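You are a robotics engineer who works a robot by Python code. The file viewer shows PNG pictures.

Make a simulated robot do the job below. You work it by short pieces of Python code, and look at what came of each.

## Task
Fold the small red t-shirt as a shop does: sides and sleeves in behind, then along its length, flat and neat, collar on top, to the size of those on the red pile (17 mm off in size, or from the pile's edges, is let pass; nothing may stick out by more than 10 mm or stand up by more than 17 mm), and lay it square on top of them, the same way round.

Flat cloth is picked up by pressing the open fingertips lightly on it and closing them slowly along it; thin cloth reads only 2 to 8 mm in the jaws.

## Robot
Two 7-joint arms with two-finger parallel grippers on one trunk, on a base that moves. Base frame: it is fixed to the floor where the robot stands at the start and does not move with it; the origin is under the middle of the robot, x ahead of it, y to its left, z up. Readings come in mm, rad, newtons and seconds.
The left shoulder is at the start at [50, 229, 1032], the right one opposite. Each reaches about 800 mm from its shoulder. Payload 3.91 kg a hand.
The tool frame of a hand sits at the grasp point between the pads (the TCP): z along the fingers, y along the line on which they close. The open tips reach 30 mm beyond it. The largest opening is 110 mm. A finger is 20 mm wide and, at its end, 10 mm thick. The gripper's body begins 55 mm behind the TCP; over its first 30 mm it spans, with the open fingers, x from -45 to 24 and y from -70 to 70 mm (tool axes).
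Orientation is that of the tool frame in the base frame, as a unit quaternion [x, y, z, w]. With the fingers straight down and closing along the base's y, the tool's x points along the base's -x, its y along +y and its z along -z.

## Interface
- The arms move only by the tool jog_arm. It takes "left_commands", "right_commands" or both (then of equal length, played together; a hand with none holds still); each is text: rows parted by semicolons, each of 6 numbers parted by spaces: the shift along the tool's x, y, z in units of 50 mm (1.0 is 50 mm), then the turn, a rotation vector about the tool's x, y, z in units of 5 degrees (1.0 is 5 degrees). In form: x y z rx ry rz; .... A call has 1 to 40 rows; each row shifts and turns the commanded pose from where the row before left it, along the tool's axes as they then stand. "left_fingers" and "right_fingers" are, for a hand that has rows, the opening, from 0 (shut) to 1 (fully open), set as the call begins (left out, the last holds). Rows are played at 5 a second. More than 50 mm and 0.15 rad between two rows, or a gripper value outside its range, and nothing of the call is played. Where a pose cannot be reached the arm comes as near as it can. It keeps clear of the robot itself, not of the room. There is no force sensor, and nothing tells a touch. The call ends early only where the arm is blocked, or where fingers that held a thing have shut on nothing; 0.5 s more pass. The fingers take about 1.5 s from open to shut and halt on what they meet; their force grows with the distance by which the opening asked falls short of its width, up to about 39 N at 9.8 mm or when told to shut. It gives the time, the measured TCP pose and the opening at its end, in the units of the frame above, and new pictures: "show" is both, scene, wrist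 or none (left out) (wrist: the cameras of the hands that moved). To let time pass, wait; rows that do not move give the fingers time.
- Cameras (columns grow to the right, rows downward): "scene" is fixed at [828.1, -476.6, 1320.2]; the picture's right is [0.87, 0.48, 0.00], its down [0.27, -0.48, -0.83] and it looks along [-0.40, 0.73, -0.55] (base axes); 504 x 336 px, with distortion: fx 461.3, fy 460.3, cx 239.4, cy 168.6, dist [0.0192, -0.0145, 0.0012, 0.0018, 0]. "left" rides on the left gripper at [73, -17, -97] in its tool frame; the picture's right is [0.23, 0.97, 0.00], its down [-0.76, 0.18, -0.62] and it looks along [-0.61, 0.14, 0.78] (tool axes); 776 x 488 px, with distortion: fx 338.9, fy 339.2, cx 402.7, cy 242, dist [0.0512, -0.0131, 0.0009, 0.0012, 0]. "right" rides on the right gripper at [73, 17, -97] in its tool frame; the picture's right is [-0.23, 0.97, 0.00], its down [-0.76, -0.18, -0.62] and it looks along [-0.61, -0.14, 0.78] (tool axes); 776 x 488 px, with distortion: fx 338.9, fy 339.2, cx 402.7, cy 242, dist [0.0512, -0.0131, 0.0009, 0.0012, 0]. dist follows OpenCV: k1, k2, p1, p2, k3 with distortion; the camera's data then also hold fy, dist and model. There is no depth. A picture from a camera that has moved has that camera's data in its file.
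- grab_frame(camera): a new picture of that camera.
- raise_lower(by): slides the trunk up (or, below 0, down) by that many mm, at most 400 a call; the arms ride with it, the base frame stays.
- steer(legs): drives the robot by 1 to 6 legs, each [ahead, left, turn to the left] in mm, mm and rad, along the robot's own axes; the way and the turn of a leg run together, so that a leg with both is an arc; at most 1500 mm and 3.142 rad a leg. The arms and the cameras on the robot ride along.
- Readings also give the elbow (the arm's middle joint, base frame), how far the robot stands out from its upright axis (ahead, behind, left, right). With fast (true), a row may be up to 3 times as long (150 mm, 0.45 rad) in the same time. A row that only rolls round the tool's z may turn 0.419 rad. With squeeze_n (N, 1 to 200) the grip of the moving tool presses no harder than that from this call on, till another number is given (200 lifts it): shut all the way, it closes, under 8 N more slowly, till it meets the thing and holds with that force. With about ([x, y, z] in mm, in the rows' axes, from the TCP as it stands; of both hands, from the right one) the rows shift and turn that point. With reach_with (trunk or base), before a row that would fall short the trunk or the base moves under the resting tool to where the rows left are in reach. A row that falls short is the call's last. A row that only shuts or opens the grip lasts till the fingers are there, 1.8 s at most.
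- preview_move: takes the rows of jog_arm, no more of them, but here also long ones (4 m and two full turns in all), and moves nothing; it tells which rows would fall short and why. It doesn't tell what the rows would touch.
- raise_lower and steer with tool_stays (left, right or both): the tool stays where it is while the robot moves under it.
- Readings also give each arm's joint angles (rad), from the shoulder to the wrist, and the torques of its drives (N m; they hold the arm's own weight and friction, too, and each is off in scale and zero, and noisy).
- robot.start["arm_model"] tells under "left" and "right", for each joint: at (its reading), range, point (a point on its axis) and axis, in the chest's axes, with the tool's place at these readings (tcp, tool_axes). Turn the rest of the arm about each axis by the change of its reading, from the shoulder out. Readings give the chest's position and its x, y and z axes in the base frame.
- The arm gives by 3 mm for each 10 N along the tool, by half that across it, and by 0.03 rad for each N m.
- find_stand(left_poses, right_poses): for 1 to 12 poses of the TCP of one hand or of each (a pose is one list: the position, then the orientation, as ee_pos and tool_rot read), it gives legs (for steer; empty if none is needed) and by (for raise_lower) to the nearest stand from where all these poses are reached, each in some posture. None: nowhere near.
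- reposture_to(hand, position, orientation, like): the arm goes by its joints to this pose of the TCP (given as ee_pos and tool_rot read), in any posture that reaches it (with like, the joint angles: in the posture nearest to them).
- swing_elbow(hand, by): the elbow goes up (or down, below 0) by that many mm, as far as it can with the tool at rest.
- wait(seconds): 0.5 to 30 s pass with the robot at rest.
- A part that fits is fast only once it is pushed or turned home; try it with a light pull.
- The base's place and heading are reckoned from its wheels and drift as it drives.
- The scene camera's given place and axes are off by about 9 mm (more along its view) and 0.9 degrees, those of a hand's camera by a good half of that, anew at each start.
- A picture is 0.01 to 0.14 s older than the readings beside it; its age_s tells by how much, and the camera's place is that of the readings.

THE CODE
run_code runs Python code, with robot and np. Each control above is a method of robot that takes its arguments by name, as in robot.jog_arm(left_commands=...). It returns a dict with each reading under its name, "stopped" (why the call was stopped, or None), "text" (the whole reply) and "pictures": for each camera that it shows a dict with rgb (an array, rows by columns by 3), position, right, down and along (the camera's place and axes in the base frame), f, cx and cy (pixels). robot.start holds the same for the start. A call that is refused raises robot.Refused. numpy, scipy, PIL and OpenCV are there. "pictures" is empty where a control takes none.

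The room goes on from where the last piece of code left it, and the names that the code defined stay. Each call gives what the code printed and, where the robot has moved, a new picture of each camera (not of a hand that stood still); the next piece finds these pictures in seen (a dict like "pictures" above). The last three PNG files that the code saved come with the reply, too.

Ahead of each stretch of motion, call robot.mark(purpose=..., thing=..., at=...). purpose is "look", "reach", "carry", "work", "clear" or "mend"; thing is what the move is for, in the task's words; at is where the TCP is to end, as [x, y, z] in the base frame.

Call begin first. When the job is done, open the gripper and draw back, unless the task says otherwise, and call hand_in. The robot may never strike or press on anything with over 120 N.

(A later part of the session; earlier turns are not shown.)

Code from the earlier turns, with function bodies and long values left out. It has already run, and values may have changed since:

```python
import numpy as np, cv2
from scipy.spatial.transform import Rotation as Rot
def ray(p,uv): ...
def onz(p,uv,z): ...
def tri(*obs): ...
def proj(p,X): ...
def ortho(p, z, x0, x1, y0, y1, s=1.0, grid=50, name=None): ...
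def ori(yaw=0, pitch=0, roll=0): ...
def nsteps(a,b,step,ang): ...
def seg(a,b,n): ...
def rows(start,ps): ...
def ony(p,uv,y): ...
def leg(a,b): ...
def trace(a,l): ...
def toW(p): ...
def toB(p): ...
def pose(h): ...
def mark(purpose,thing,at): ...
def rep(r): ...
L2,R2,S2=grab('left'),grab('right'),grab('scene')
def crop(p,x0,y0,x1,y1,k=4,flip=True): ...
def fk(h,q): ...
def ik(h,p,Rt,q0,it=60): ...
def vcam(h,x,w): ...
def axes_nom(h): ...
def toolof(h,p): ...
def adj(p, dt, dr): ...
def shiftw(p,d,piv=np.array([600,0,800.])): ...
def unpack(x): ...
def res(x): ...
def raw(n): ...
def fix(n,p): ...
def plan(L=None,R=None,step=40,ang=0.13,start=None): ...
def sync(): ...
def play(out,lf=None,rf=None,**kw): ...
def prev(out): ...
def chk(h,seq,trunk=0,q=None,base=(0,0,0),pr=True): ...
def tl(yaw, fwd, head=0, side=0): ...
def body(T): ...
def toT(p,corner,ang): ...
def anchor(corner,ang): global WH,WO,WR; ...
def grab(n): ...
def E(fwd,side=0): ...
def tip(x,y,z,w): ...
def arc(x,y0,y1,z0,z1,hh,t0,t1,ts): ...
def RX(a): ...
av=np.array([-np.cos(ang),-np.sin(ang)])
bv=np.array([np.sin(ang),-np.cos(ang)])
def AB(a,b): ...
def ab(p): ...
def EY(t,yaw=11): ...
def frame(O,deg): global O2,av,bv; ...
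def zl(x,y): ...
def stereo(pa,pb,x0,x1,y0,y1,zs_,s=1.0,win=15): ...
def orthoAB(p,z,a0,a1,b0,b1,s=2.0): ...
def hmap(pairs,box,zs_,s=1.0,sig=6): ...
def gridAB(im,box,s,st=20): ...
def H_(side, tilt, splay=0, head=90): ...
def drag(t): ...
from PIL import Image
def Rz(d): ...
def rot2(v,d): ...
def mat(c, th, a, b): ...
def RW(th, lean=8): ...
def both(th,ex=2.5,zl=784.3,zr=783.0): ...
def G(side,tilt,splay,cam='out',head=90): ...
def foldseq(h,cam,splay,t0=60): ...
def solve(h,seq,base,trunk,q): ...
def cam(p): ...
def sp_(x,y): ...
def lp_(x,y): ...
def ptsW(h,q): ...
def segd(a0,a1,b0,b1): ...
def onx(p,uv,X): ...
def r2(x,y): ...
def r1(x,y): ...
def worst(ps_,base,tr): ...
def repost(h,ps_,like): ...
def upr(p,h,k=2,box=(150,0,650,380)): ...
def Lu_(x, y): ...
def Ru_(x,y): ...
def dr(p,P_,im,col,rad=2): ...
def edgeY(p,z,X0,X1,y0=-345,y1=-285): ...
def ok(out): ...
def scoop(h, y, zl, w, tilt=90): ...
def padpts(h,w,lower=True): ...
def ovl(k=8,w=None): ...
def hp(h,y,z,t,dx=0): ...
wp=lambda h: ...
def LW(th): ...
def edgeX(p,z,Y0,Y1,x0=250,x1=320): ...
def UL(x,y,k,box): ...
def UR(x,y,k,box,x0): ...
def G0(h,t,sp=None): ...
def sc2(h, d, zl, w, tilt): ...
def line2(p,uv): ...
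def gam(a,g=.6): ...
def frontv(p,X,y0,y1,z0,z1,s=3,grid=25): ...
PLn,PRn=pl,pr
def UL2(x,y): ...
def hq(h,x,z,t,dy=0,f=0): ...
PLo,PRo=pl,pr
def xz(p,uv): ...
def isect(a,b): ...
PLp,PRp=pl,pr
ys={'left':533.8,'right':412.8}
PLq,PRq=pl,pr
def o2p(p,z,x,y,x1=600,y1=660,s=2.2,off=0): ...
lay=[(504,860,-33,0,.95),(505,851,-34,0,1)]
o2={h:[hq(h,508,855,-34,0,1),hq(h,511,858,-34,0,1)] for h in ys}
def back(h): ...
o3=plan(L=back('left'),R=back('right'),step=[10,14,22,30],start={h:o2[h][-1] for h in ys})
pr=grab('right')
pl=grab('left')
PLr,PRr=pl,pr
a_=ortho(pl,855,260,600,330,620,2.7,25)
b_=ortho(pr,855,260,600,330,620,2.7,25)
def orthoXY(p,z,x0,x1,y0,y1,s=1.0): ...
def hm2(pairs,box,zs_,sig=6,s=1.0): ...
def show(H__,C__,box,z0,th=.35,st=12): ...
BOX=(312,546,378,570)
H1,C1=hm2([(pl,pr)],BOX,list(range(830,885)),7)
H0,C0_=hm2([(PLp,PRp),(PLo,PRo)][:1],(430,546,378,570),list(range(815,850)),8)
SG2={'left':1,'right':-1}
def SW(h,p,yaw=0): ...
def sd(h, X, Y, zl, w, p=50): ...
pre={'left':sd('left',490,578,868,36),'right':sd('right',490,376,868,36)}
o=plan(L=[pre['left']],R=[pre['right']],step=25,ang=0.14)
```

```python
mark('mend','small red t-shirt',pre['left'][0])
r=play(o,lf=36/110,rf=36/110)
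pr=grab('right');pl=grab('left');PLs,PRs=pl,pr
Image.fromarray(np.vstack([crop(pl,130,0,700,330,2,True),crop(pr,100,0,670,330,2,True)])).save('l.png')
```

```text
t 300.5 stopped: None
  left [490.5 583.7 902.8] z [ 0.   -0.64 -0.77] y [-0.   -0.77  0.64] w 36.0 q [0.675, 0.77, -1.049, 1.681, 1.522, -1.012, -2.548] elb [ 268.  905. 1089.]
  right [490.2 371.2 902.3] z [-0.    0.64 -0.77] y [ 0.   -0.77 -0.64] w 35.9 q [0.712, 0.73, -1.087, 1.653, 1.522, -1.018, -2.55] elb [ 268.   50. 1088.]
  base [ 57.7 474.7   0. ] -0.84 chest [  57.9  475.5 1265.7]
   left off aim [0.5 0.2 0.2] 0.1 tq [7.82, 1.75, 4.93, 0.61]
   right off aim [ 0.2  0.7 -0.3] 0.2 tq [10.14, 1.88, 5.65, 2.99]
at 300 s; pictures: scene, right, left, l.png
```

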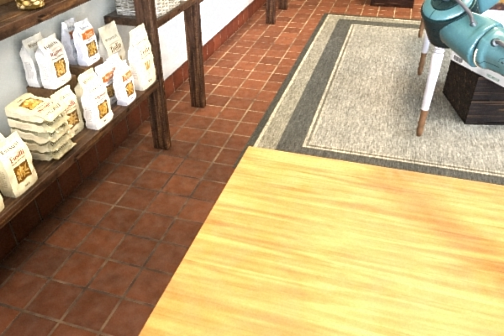

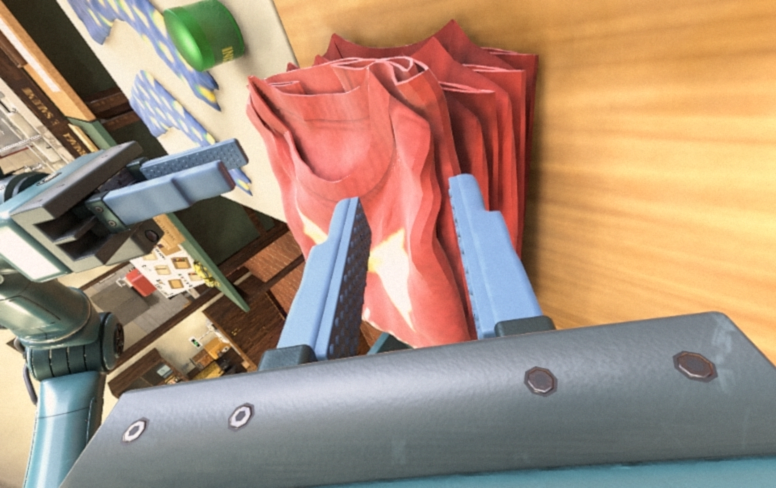

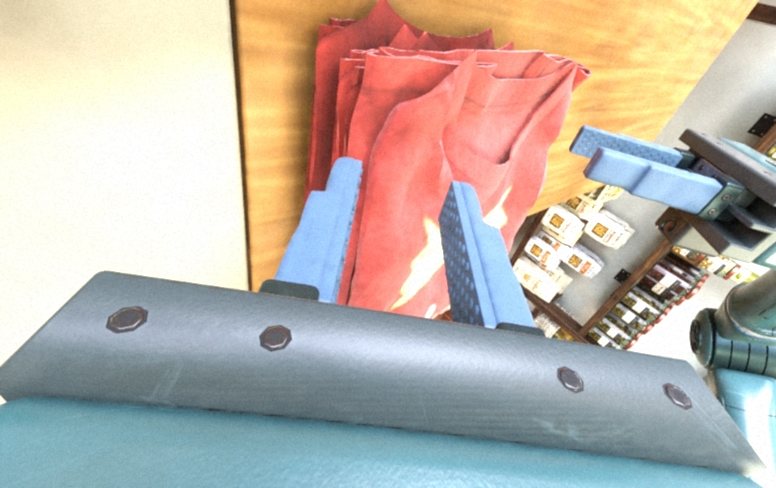

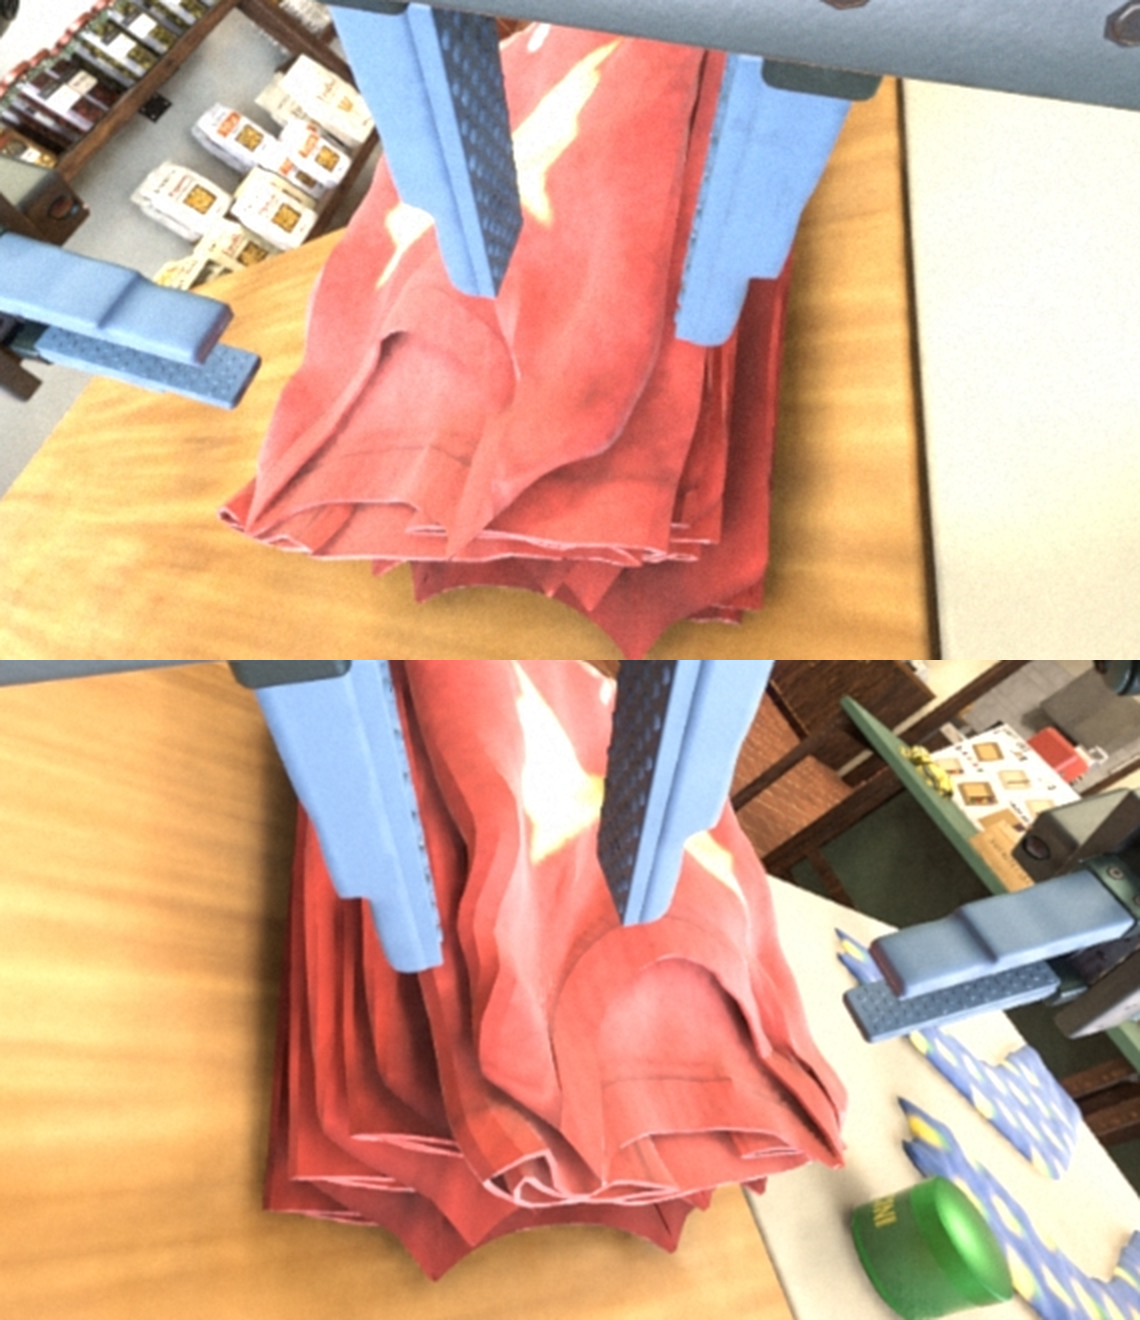

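```python
def FL(x,y,box=(130,0,700,330),k=2): return (box[2]-1-((x+.5)/k-.5),box[3]-1-((y+.5)/k-.5))
def FR(x,y,box=(100,0,670,330),k=2,oy=660): return (box[2]-1-((x+.5)/k-.5),box[3]-1-((y-oy+.5)/k-.5))
b1,b2=(420,40,550,250),(275,20,405,230)
print('tip+Y',tri((PLs,FL(449,559)),(PRs,FR(844,1168))),tri((PLs,FL(449,559)),(PLr,UL(470,217,5,b1))))
print('tip-Y',tri((PLs,FL(245,532)),(PRs,FR(603,1186))),tri((PRs,FR(603,1186)),(PRr,UR(500,812-650,5,b2,0))))
print('hem+Y',tri((PLs,FL(668,549)),(PLr,UL(135,172,5,b1))))
print('hem-Y',tri((PRs,FR(484,1185)),(PRr,UR(678,750-650,5,b2,0))),tri((PRs,FR(484,1185)),(PLs,FL(218,512))))
print('sh+Y',tri((PLs,FL(608,447)),(PLr,UL(208,290,5,b1))))
print('sh-Y',tri((PRs,FR(490,1078)),(PRr,UR(693,890-650,5,b2,0))))
print('pile tip -Y',tri((PRs,FR(473,1245)),(PLs,FL(378,575))),'pile hem -Y',tri((PRs,FR(353,1137)),(PRq,(775-100-0,0))) if 0 else '')
BL=(420,546,500,580);BR=(420,546,372,452)
H1,C1=hm2([(PLr,PLs)],BL,list(range(830,880)),3.5,1.5)
def show2(H__,C__,box,z0,s=1.5,st=5,sa=10,th=.4):
    print('    ',' '.join('%3d'%(box[3]-b) for b in range(0,box[3]-box[2],st)))
    for a in range(0,box[1]-box[0],sa): print('%4d'%(box[1]-a),' '.join('%3d'%(H__[int(a*s),int(b*s)]-z0) if C__[int(a*s),int(b*s)]>th else '  .' for b in range(0,box[3]-box[2],st)))
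show2(H1,C1,BL,800)
H2,C2=hm2([(PRr,PRs)],BR,list(range(830,880)),3.5,1.5);show2(H2,C2,BR,800)
Image.fromarray(np.vstack([np.hstack([ortho(PLr,852,430,560,500,590,4,10),ortho(PLs,852,430,560,500,590,4,10),ortho(PRs,852,430,560,365,455,4,10),ortho(PRr,852,430,560,365,455,4,10)])])).save('o.png')
```

```text
tip+Y (array([539. , 520. , 858.5]), [0.7, 0.7]) (array([540.2, 523.2, 860.8]), [0.1, 0.1])
tip-Y (array([538.2, 416.9, 857.8]), [0.2, 0.2]) (array([538.3, 416.2, 858. ]), [0.4, 0.4])
hem+Y (array([530.2, 564.6, 840.8]), [0.1, 0.1])
hem-Y (array([535.8, 389.4, 854.2]), [0.0, 0.0]) (array([534.5, 387.9, 856.6]), [1.9, 1.9])
sh+Y (array([514.5, 555. , 853. ]), [0.4, 0.4])
sh-Y (array([515.8, 393.1, 855.2]), [1.4, 1.4])
pile tip -Y (array([537. , 420. , 808.7]), [0.2, 0.2]) pile hem -Y 
     580 575 570 565 560 555 550 545 540 535 530 525 520 515 510 505
 546  46  45  44  44  75  74  30   .  45  30  37  36  37  78  76  70
 536  52  52  52  65  64  63  31  30  71  70  72  43  43  76  77  77
 526  31  30  64  64  63  61  60  61  61  38   .  30  62  61  79  77
 516  60  58  79   .  54  53  60  64  64  62  36  59  59  59  78  78
 506  30  65  42  39  49  50  57  58  35  35  61  61  30  32   .   .
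 496  72  72  41  39  47  47  68  65  62  60  62  61  59  72  69  50
 486  70  70  72  74  72  70  68   .  63  62  61  63  63  60  66  66
 476  70  70   .  79  76  72  48  46  64  62  64  62  56  51  67  65
 466  75  75   .  48  78  73  79  45  35  61  42  67  67   .   .  53
 456  70  70   .   .  60  78  67  65  63  64  65  71  71  73  74  46
 446  46  67  68   .  59  59  30  66  70  71  70  69  69  66  79  72
 436  45  44  69  78  79  54  50  48  39  71  71  71  71  70  65   .
 426  65  66  67  73  72  53  79  75  41  70  70  70  70  68   .   .
     452 447 442 437 432 427 422 417 412 407 402 397 392 387 382 377
 546  37  37  38  39  41  42  44  44  43  39  39  39   .  76  38  42
 536  31  32  35  66  62  60  61  42  30  59  39  74  46  47  45  44
 526  51  51  77  78  79  57  59  59  59  59  59   .   .  35  35  45
 516  73  73  52  53  54  56  57  58  59  59  58  58  58  30  30  65
 506  50  50  51  52  53  55  55  38  58  47  53  57  59  79  35  36
 496  56  56  57  57  56  55  54  55  57  61  66  54  54  44  34  74
 486  59  60  59  58  56  55  55  53  57  61  62  62  52  37  34  50
 476  62  61  61  59  59  59  60  59  57  62  67  69  51   .  32  45
 466  54  57  59  60  60  60  62  62  63  66  69  61  62   .  41  30
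 456  59  59  58  58  60  60  60   .   .  70  71  43  69  33   .  52
 446  79  79  34  63  63  61  63   .  72  73  72  68  68  45  79  79
 436  70  62  62  63  59  60  47   .  64  77  69  69  49  43  44  79
 426  64  64  66  58  59  67  68  57  72  75  72  64  49  41  42  72
at 300 s; pictures: o.png
```

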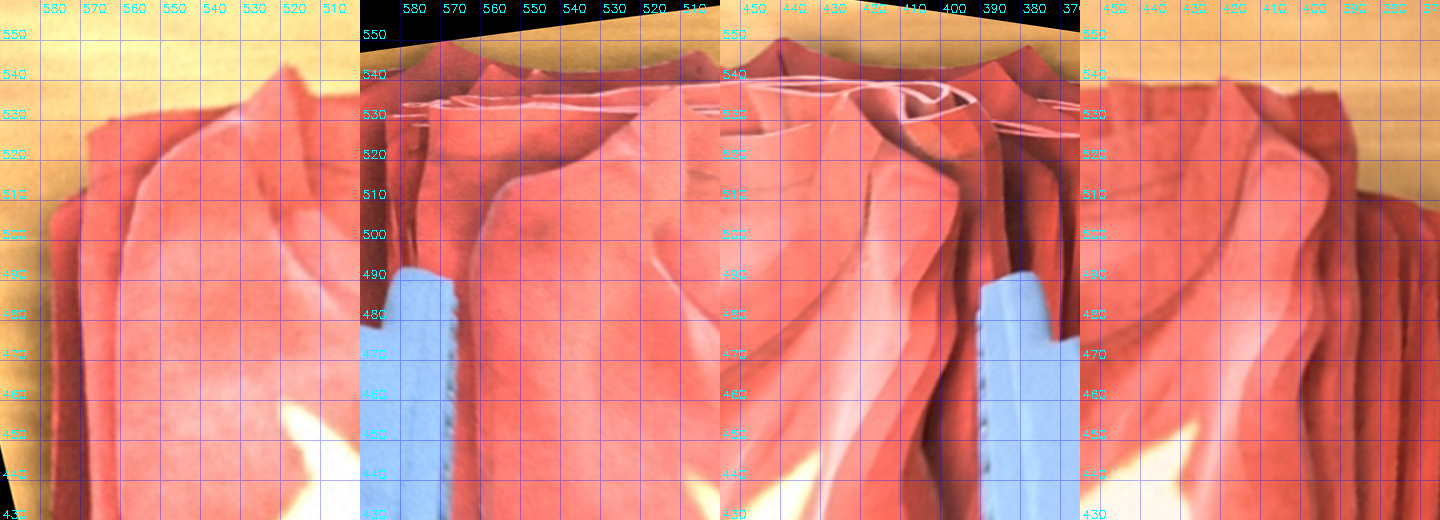

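```python
gp={'left':(490,562.5,844.5),'right':(488,391.5,847)}
wp=lambda h:[sd(h,gp[h][0],gp[h][1]+SG2[h]*6,gp[h][2]+5,36),sd(h,*gp[h],36)]
o=plan(L=wp('left'),R=wp('right'),step=[10,5])
if ok(o):
    mark('mend','small red t-shirt',o['left'][-1][0]);r=play(o)
pr=grab('right');pl=grab('left');PLt,PRt=pl,pr
def two(k=4): Image.fromarray(np.vstack([crop(pl,260,0,560,240,k,True),crop(pr,250,0,550,240,k,True)])).save('l.png')
two(3)
```

```text
every row is in reach
t 302.0 stopped: None
  left [489.6 568.2 879.2] z [ 0.   -0.64 -0.77] y [ 0.   -0.77  0.64] w 36.0 q [0.654, 0.712, -1.073, 1.623, 1.48, -0.977, -2.555] elb [ 271.  891. 1077.]
  right [488.1 386.4 881.3] z [ 0.    0.64 -0.77] y [ 0.   -0.77 -0.64] w 35.9 q [0.703, 0.682, -1.129, 1.607, 1.492, -0.97, -2.55] elb [ 271.   62. 1080.]
  base [ 57.7 474.7   0. ] -0.84 chest [  57.5  475.4 1266.1]
   left off aim [-0.4  0.2  0.1] 0.3 tq [8.19, 2.11, 5.02, 1.03]
   right off aim [ 0.1  0.4 -0.3] 0.1 tq [10.66, 1.86, 5.43, 3.5]
at 302 s; pictures: scene, right, left, l.png
```

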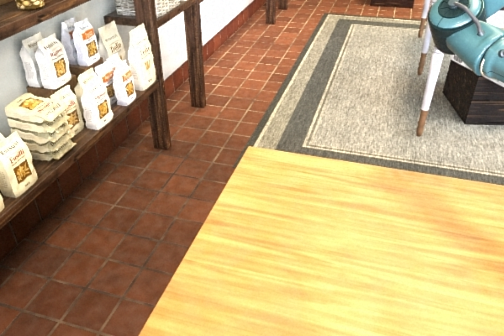

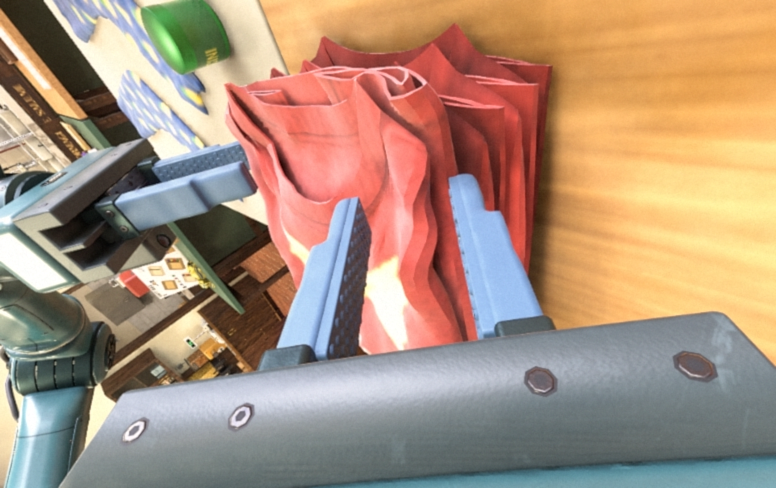

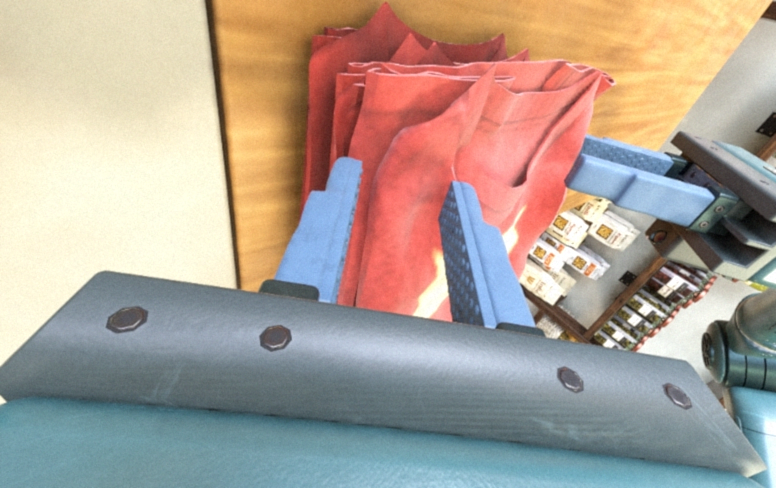

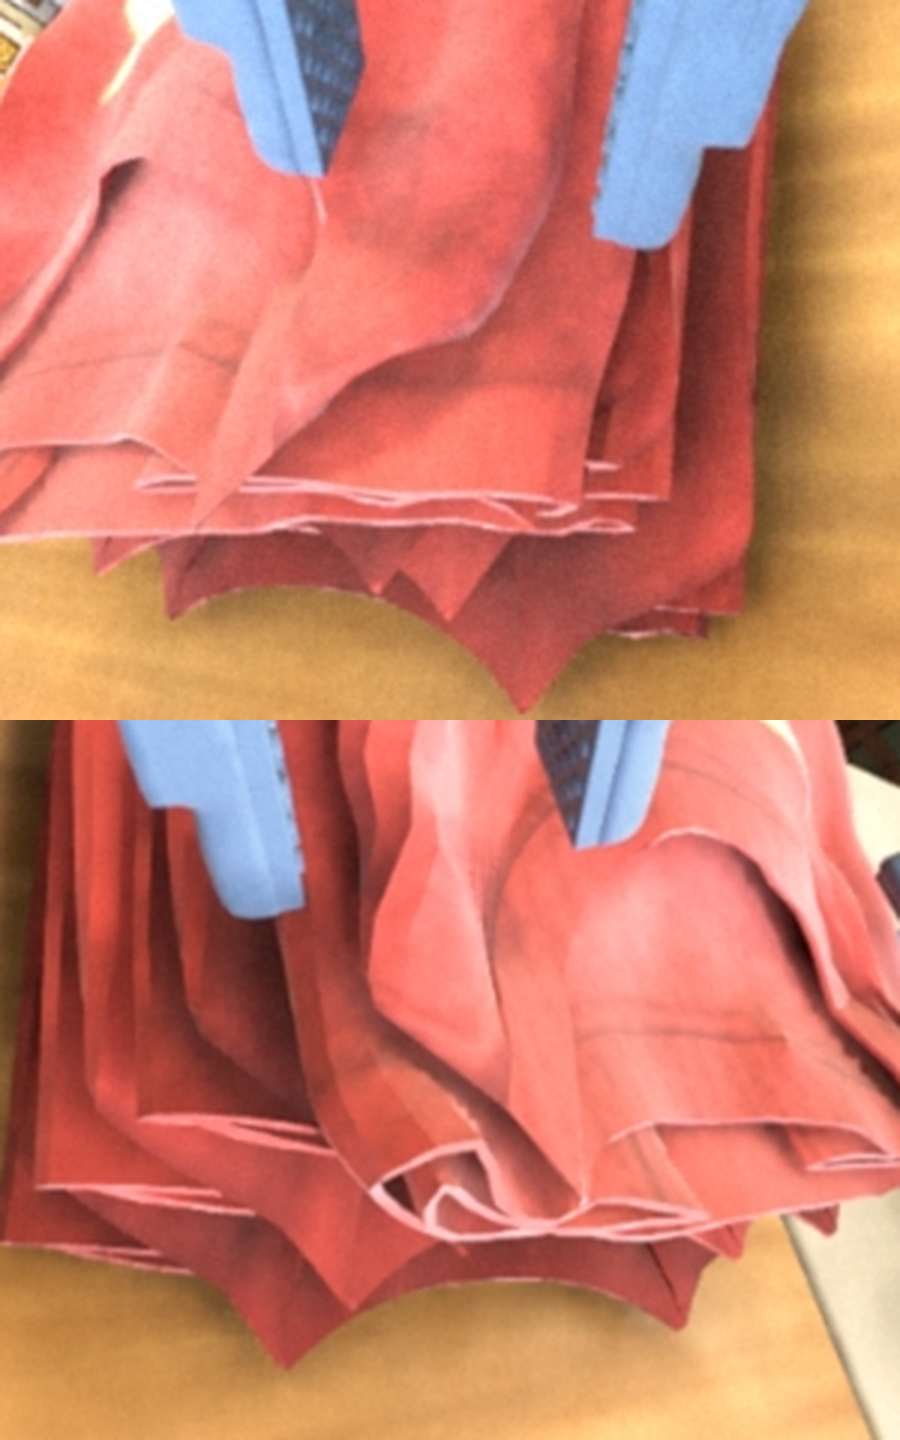

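```python
ct={'left':np.array([490,546.5,854.]),'right':np.array([488,407.,856.5])}
def cp(h,d=(0,0,0),p=50): return tip(*(ct[h]+np.array(d,float)*[1,SG2[h],1]),SW(h,p))
mark('mend','small red t-shirt',cp('left')[0])
r=play({h:[cp(h,(0,-2,2)),cp(h,(0,-2,1.5)),cp(h,(0,-1,1)),cp(h,(0,-.5,.5)),cp(h),cp(h),cp(h),cp(h)] for h in ct},lf=0,rf=0,squeeze_n=6)
pr=grab('right');pl=grab('left');PLu,PRu=pl,pr
two(3)
```

```text
t 304.1 stopped: None
  left [489.6 565.5 876.8] z [ 0.   -0.64 -0.77] y [ 0.   -0.77  0.64] w 6.5 q [0.654, 0.702, -1.075, 1.618, 1.473, -0.976, -2.553] elb [ 272.  889. 1075.]
  right [488.4 388.5 879.7] z [ 0.    0.64 -0.77] y [ 0.   -0.77 -0.64] w 8.3 q [0.703, 0.675, -1.131, 1.6, 1.489, -0.969, -2.552] elb [ 272.   64. 1078.]
  base [ 57.7 474.7   0. ] -0.84 chest [  57.4  475.5 1266.1]
   left off aim [-0.4 -0.3 -0.2] 0.2 tq [8.27, 1.43, 4.7, 0.55]
   right off aim [0.4 0.8 0.2] 0.1 tq [10.08, 1.42, 5.21, 3.06]
at 304 s; pictures: scene, right, left, l.png
```

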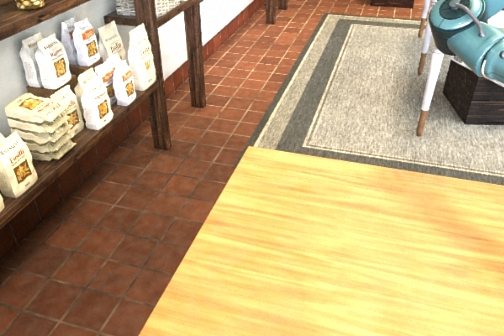

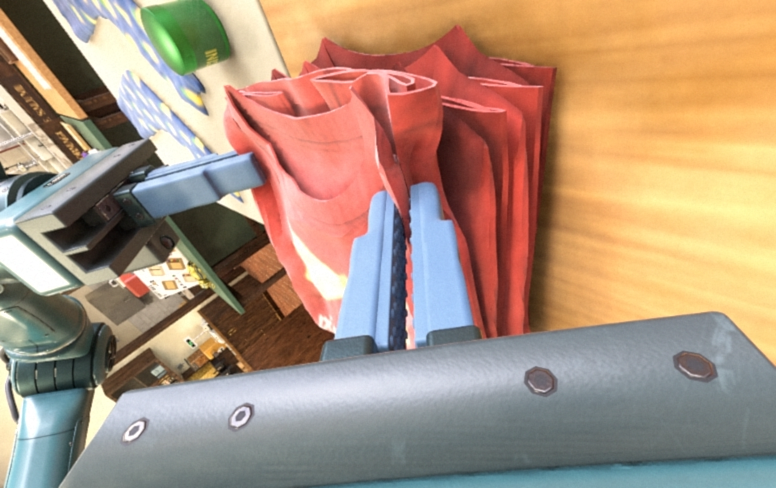

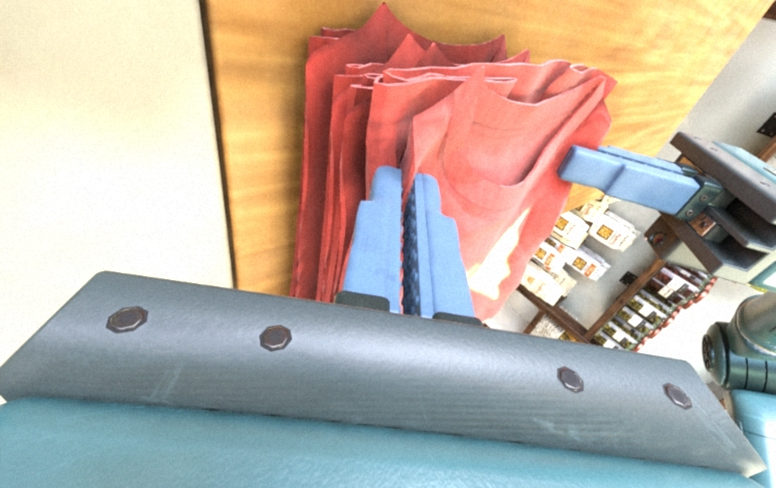

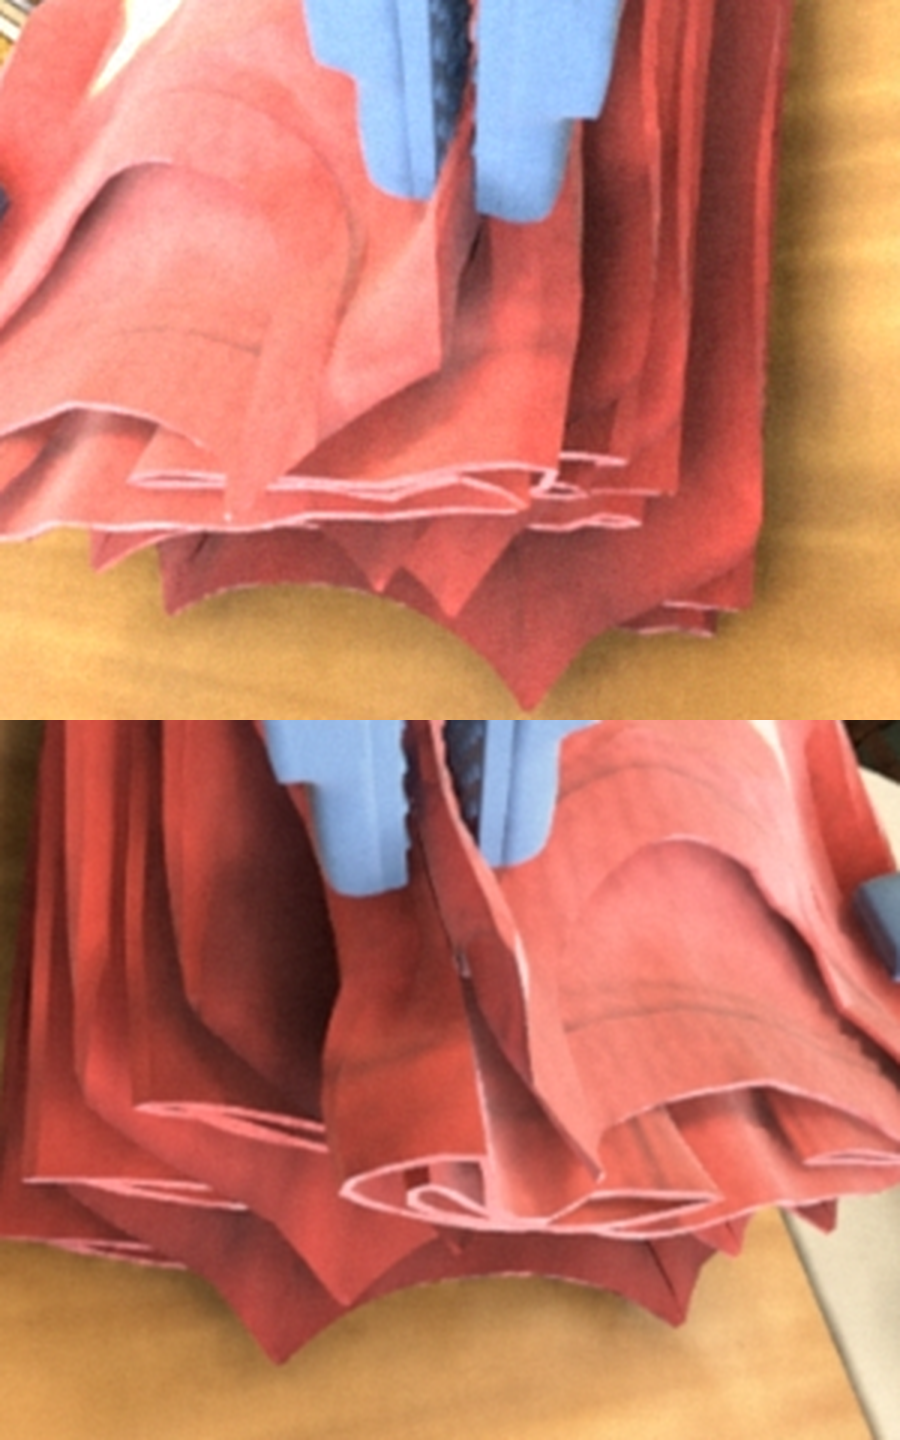

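```python
Image.fromarray(np.hstack([gam(crop(pl,350,60,470,230,7,True),1.3),gam(crop(pr,345,60,465,230,7,True),.9)])).save('l.png')
```

```text
at 304 s; pictures: l.png
```

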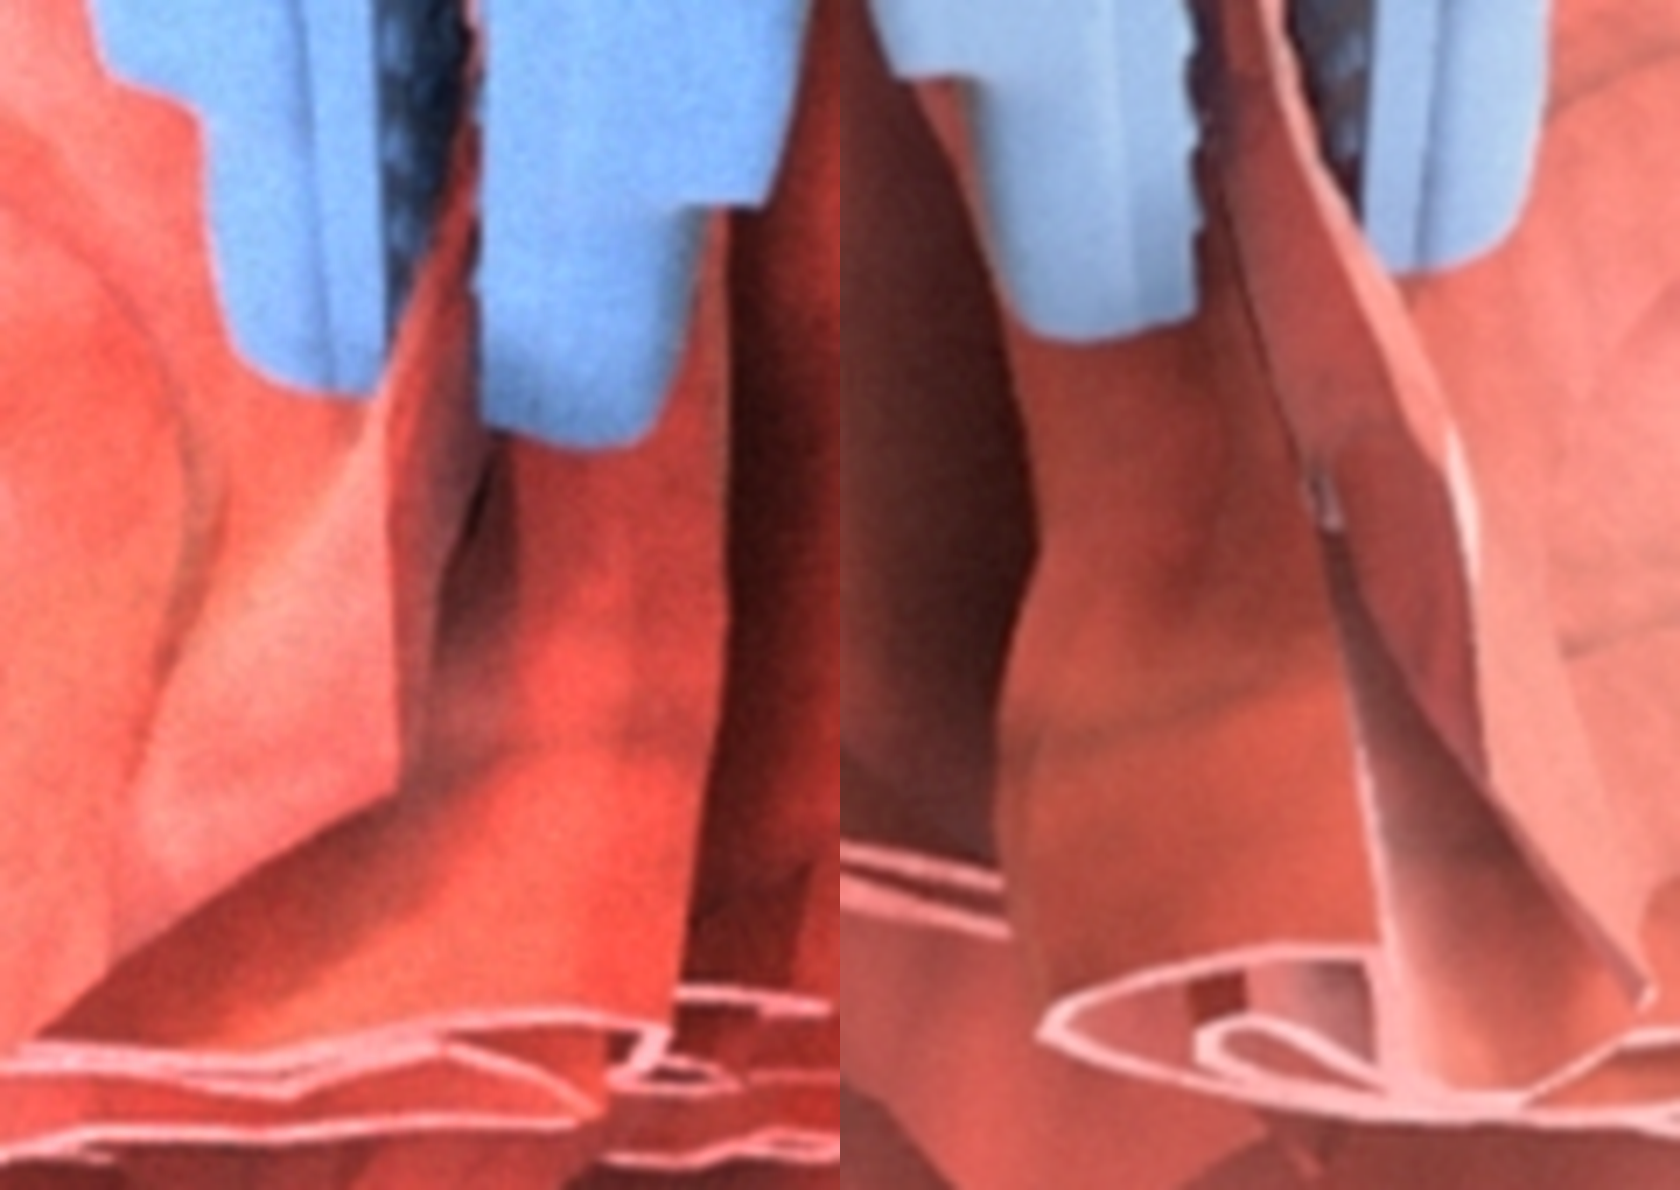

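```python
mark('mend','small red t-shirt',cp('left')[0])
r=play({h:[cp(h,(0,0,1)),cp(h,(0,0,2))] for h in ct},lf=17/110,rf=20/110,squeeze_n=200)
pr=grab('right');pl=grab('left');PLv,PRv=pl,pr
def zoom(): Image.fromarray(np.hstack([gam(crop(pl,340,60,480,230,6,True),1.3),gam(crop(pr,335,60,475,230,6,True),.9)])).save('l.png')
zoom()
```

```text
t 305.3 stopped: None
  left [489.8 565.4 879.8] z [ 0.   -0.64 -0.77] y [ 0.   -0.77  0.64] w 16.6 q [0.656, 0.705, -1.073, 1.621, 1.473, -0.979, -2.548] elb [ 272.  889. 1076.]
  right [488.1 387.9 881.7] z [ 0.    0.64 -0.77] y [-0.   -0.77 -0.64] w 19.9 q [0.703, 0.679, -1.127, 1.607, 1.491, -0.97, -2.548] elb [ 272.   63. 1079.]
  base [ 57.7 474.7   0. ] -0.84 chest [  57.4  475.5 1266.1]
   left off aim [-0.2 -0.4  0.8] 0.2 tq [8.26, 1.81, 4.58, 0.82]
   right off aim [0.1 0.2 0.2] 0.2 tq [10.78, 1.63, 4.9, 3.8]
at 305 s; pictures: scene, right, left, l.png
```

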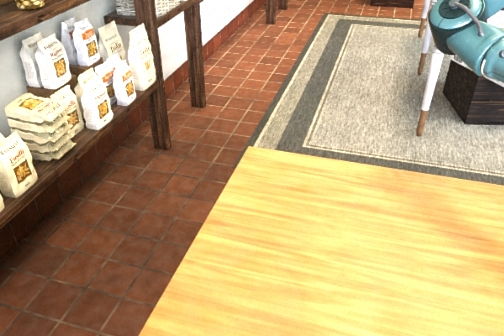

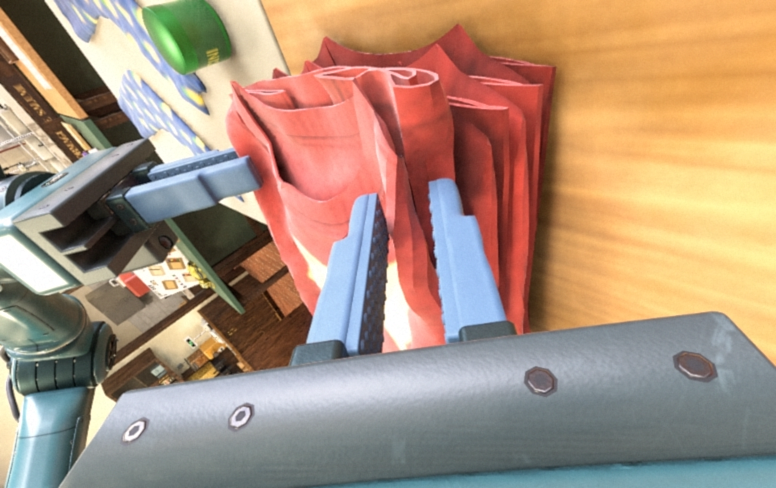

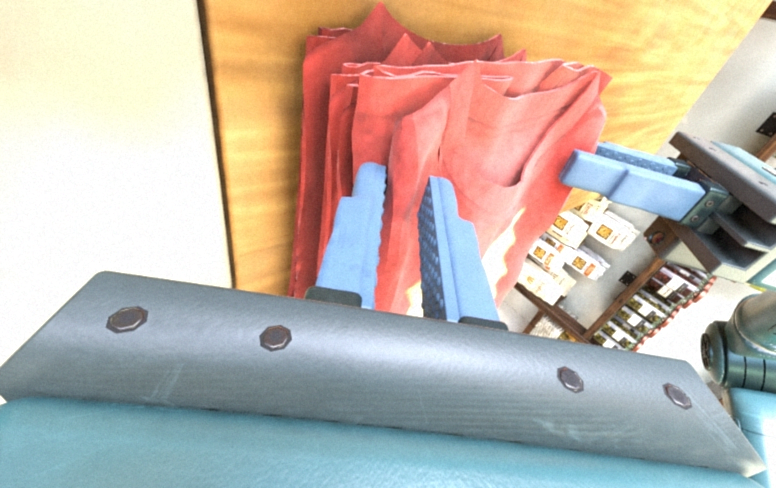

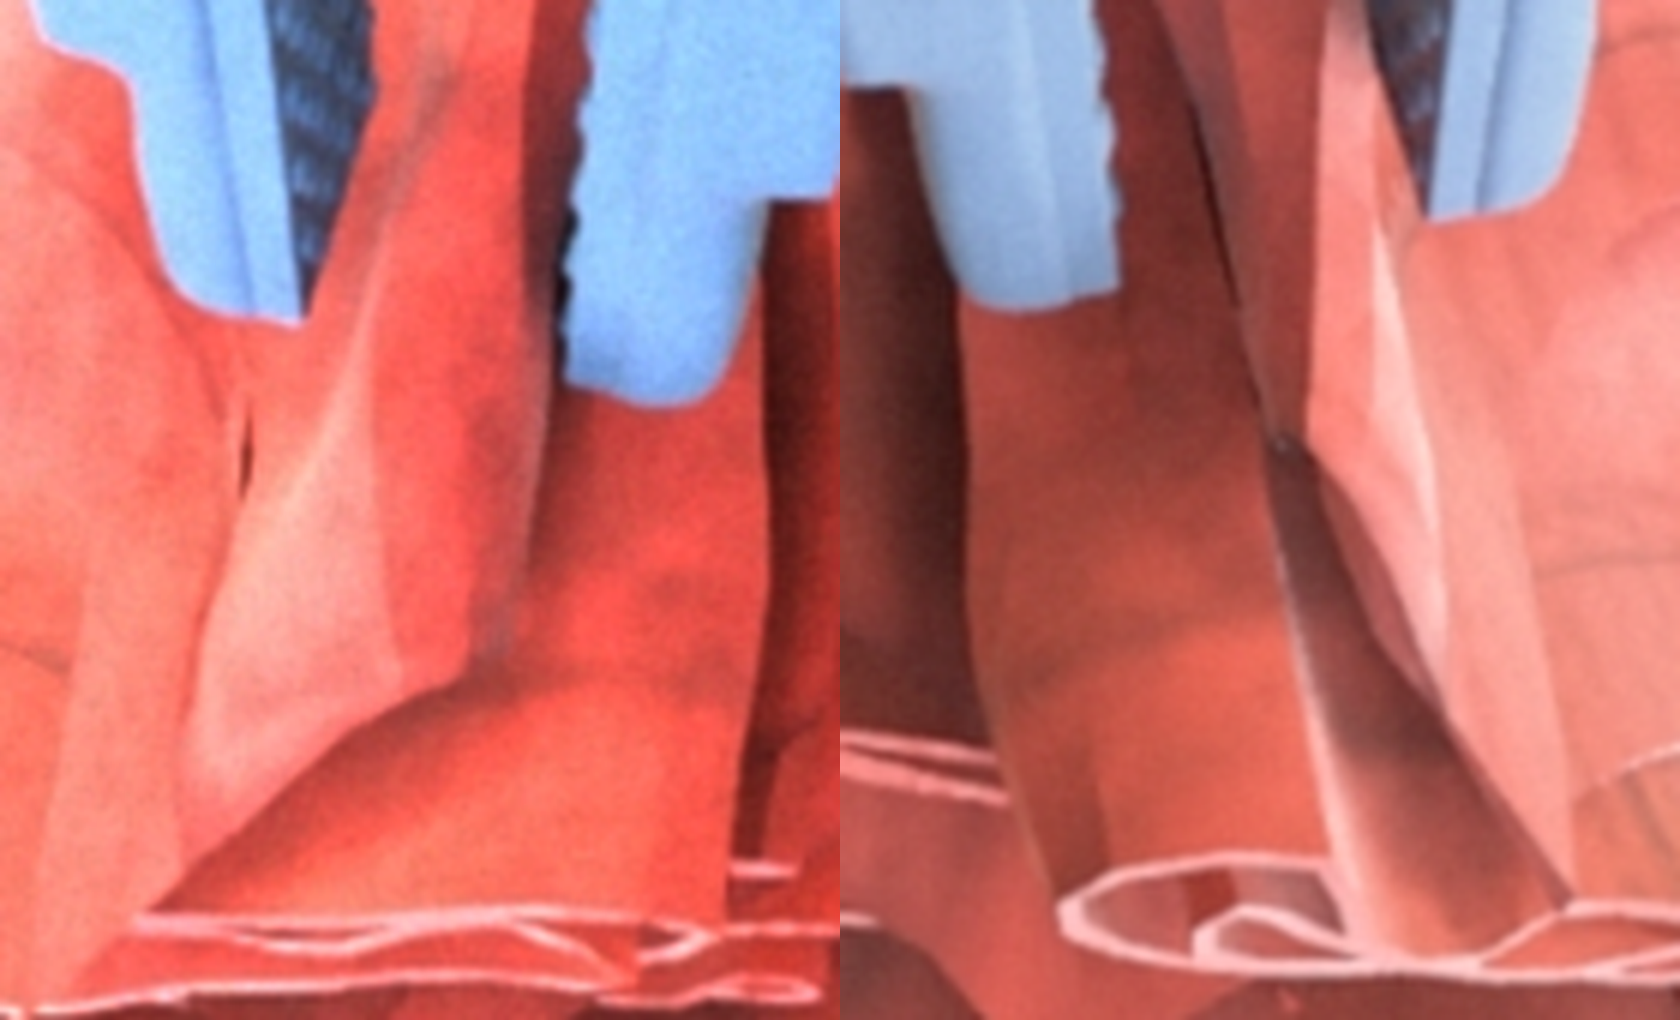

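```python
ct={'left':np.array([490,546.5,857.]),'right':np.array([488,407.,861.])}
o={'left':[cp('left',(0,0,.5)),cp('left'),cp('left'),cp('left'),cp('left'),cp('left')],
   'right':[cp('right',(0,-1.5,2.5)),cp('right',(0,-1.5,2)),cp('right',(0,-.5,.5)),cp('right'),cp('right'),cp('right')]}
r=play(o,lf=0,rf=0,squeeze_n=6)
pr=grab('right');pl=grab('left');PLw,PRw=pl,pr
zoom()
```

```text
t 306.5 stopped: None
  left [490.  565.3 880.5] z [ 0.   -0.64 -0.77] y [ 0.   -0.77  0.64] w 4.4 q [0.658, 0.705, -1.073, 1.625, 1.473, -0.981, -2.546] elb [ 272.  889. 1076.]
  right [488.2 387.8 883.8] z [ 0.    0.64 -0.77] y [-0.   -0.77 -0.64] w 3.2 q [0.707, 0.681, -1.127, 1.613, 1.489, -0.974, -2.541] elb [ 272.   63. 1080.]
  base [ 57.7 474.7   0. ] -0.84 chest [  57.5  475.4 1266.1]
   left off aim [-0.  -0.4  0.5] 0.2 tq [8.22, 1.62, 4.58, 0.82]
   right off aim [ 0.2  0.1 -0.2] 0.2 tq [9.79, 1.2, 5.36, 3.17]
at 307 s; pictures: scene, right, left, l.png
```

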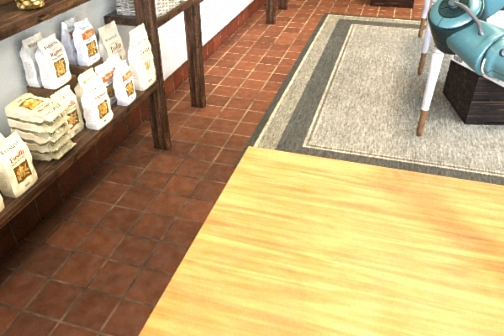

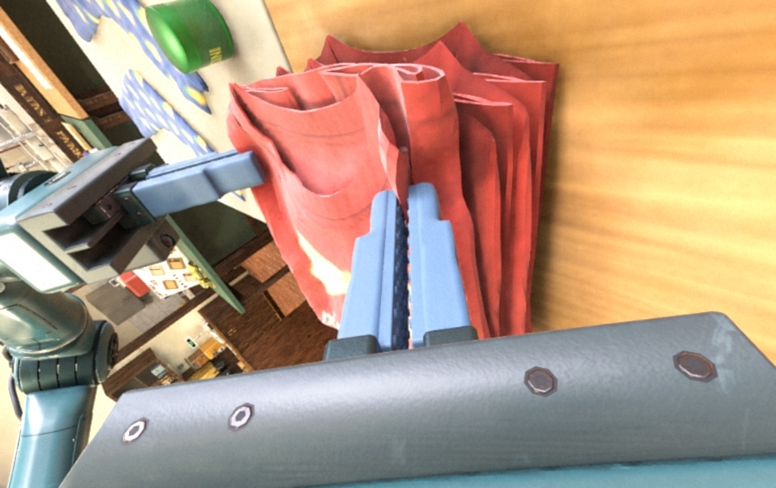

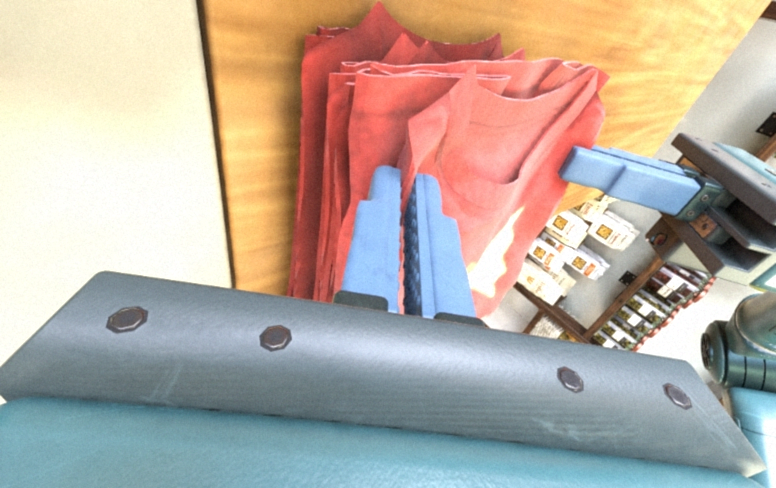

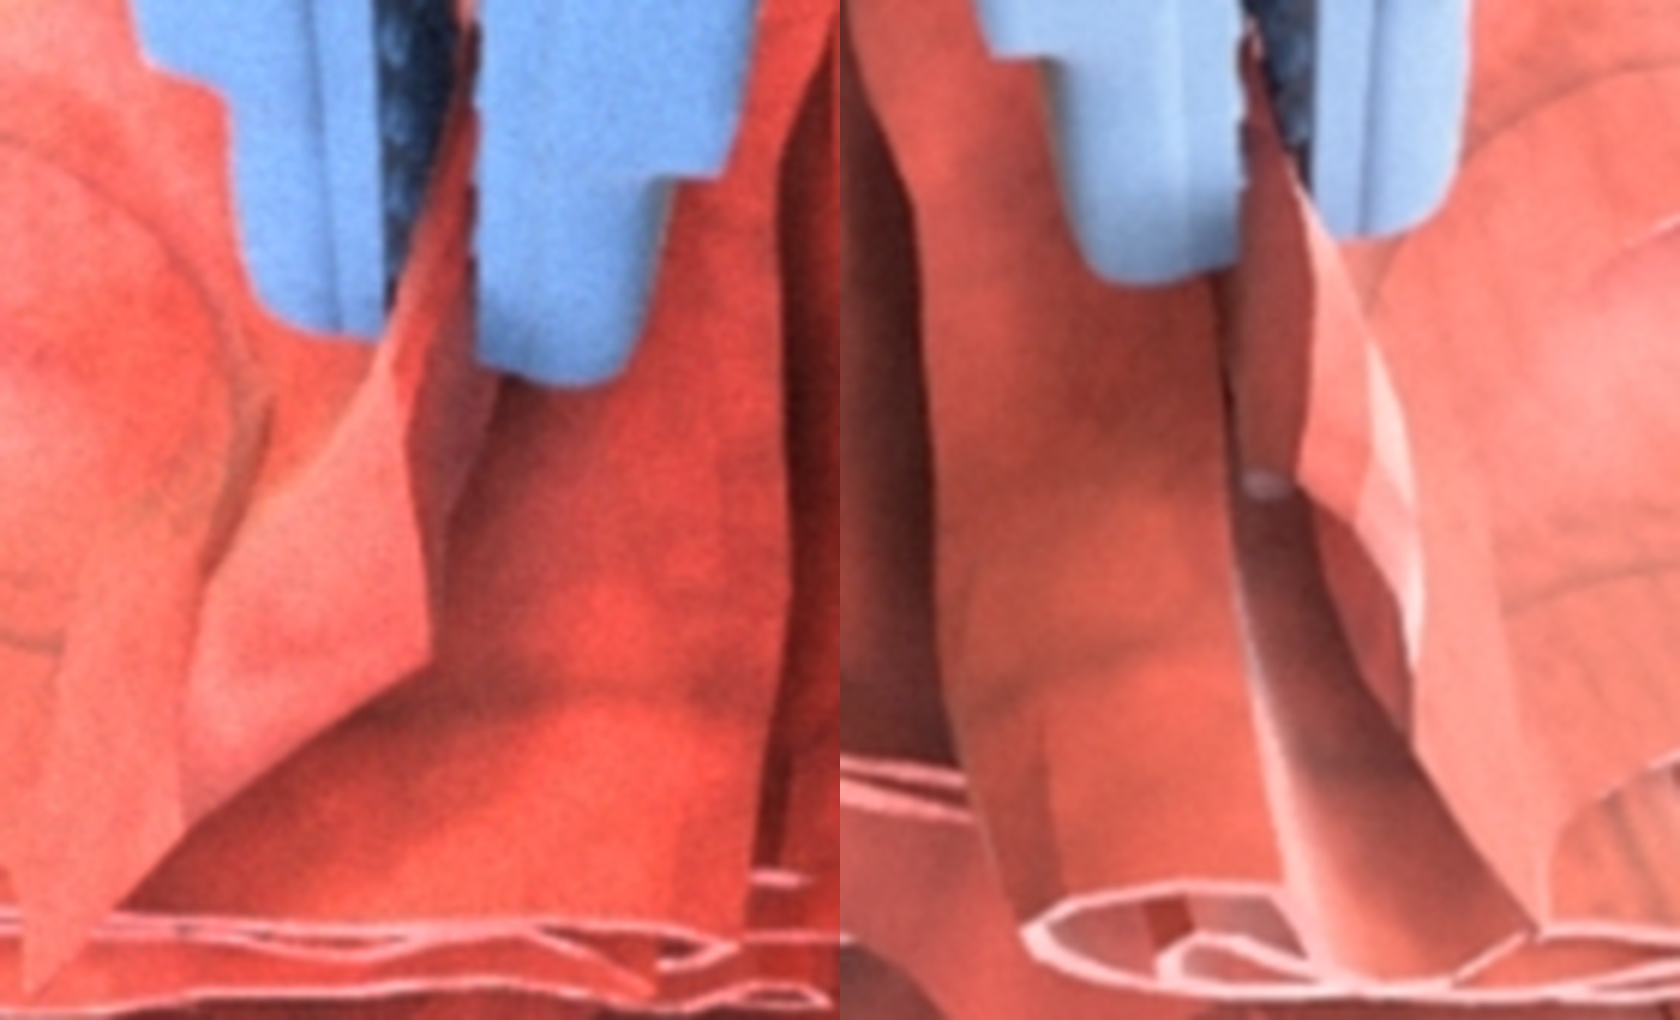

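```python
o={'left':[cp('left',d) for d in[(1,1.5,6),(4,3,12),(9,4.5,15),(13,6,12),(14,7,5)]],
   'right':[cp('right',d) for d in[(1,1.5,6),(4,3,11),(10,4.5,13),(14.5,6,10),(16,7,3)]]}
if ok(o):
    mark('mend','small red t-shirt',o['left'][-1][0]);r=play(o,lf=0,rf=0,squeeze_n=10)
pr=grab('right');pl=grab('left');PLx,PRx=pl,pr
two(3)
Image.fromarray(np.hstack([ortho(pl,852,400,570,370,590,3.5,10),ortho(pr,852,400,570,370,590,3.5,10)])).save('o.png')
```

```text
every row is in reach
t 308.0 stopped: None
  left [503.8 572.  885.2] z [ 0.   -0.64 -0.77] y [ 0.   -0.77  0.64] w 4.5 q [0.679, 0.696, -1.056, 1.58, 1.506, -1.009, -2.585] elb [ 278.  887. 1079.]
  right [504.2 381.7 887. ] z [ 0.    0.65 -0.76] y [-0.   -0.76 -0.65] w 4.0 q [0.728, 0.663, -1.108, 1.553, 1.524, -1.004, -2.588] elb [ 279.   66. 1081.]
  base [ 57.7 474.7   0. ] -0.84 chest [  57.4  475.5 1266.1]
   left off aim [-0.2 -0.8  0.2] 0.2 tq [8.36, 2.45, 4.81, 0.44]
   right off aim [0.2 1.  0. ] 0.2 tq [10.49, 2.28, 5.63, 2.42]
at 308 s; pictures: scene, right, left, l.png, o.png
```

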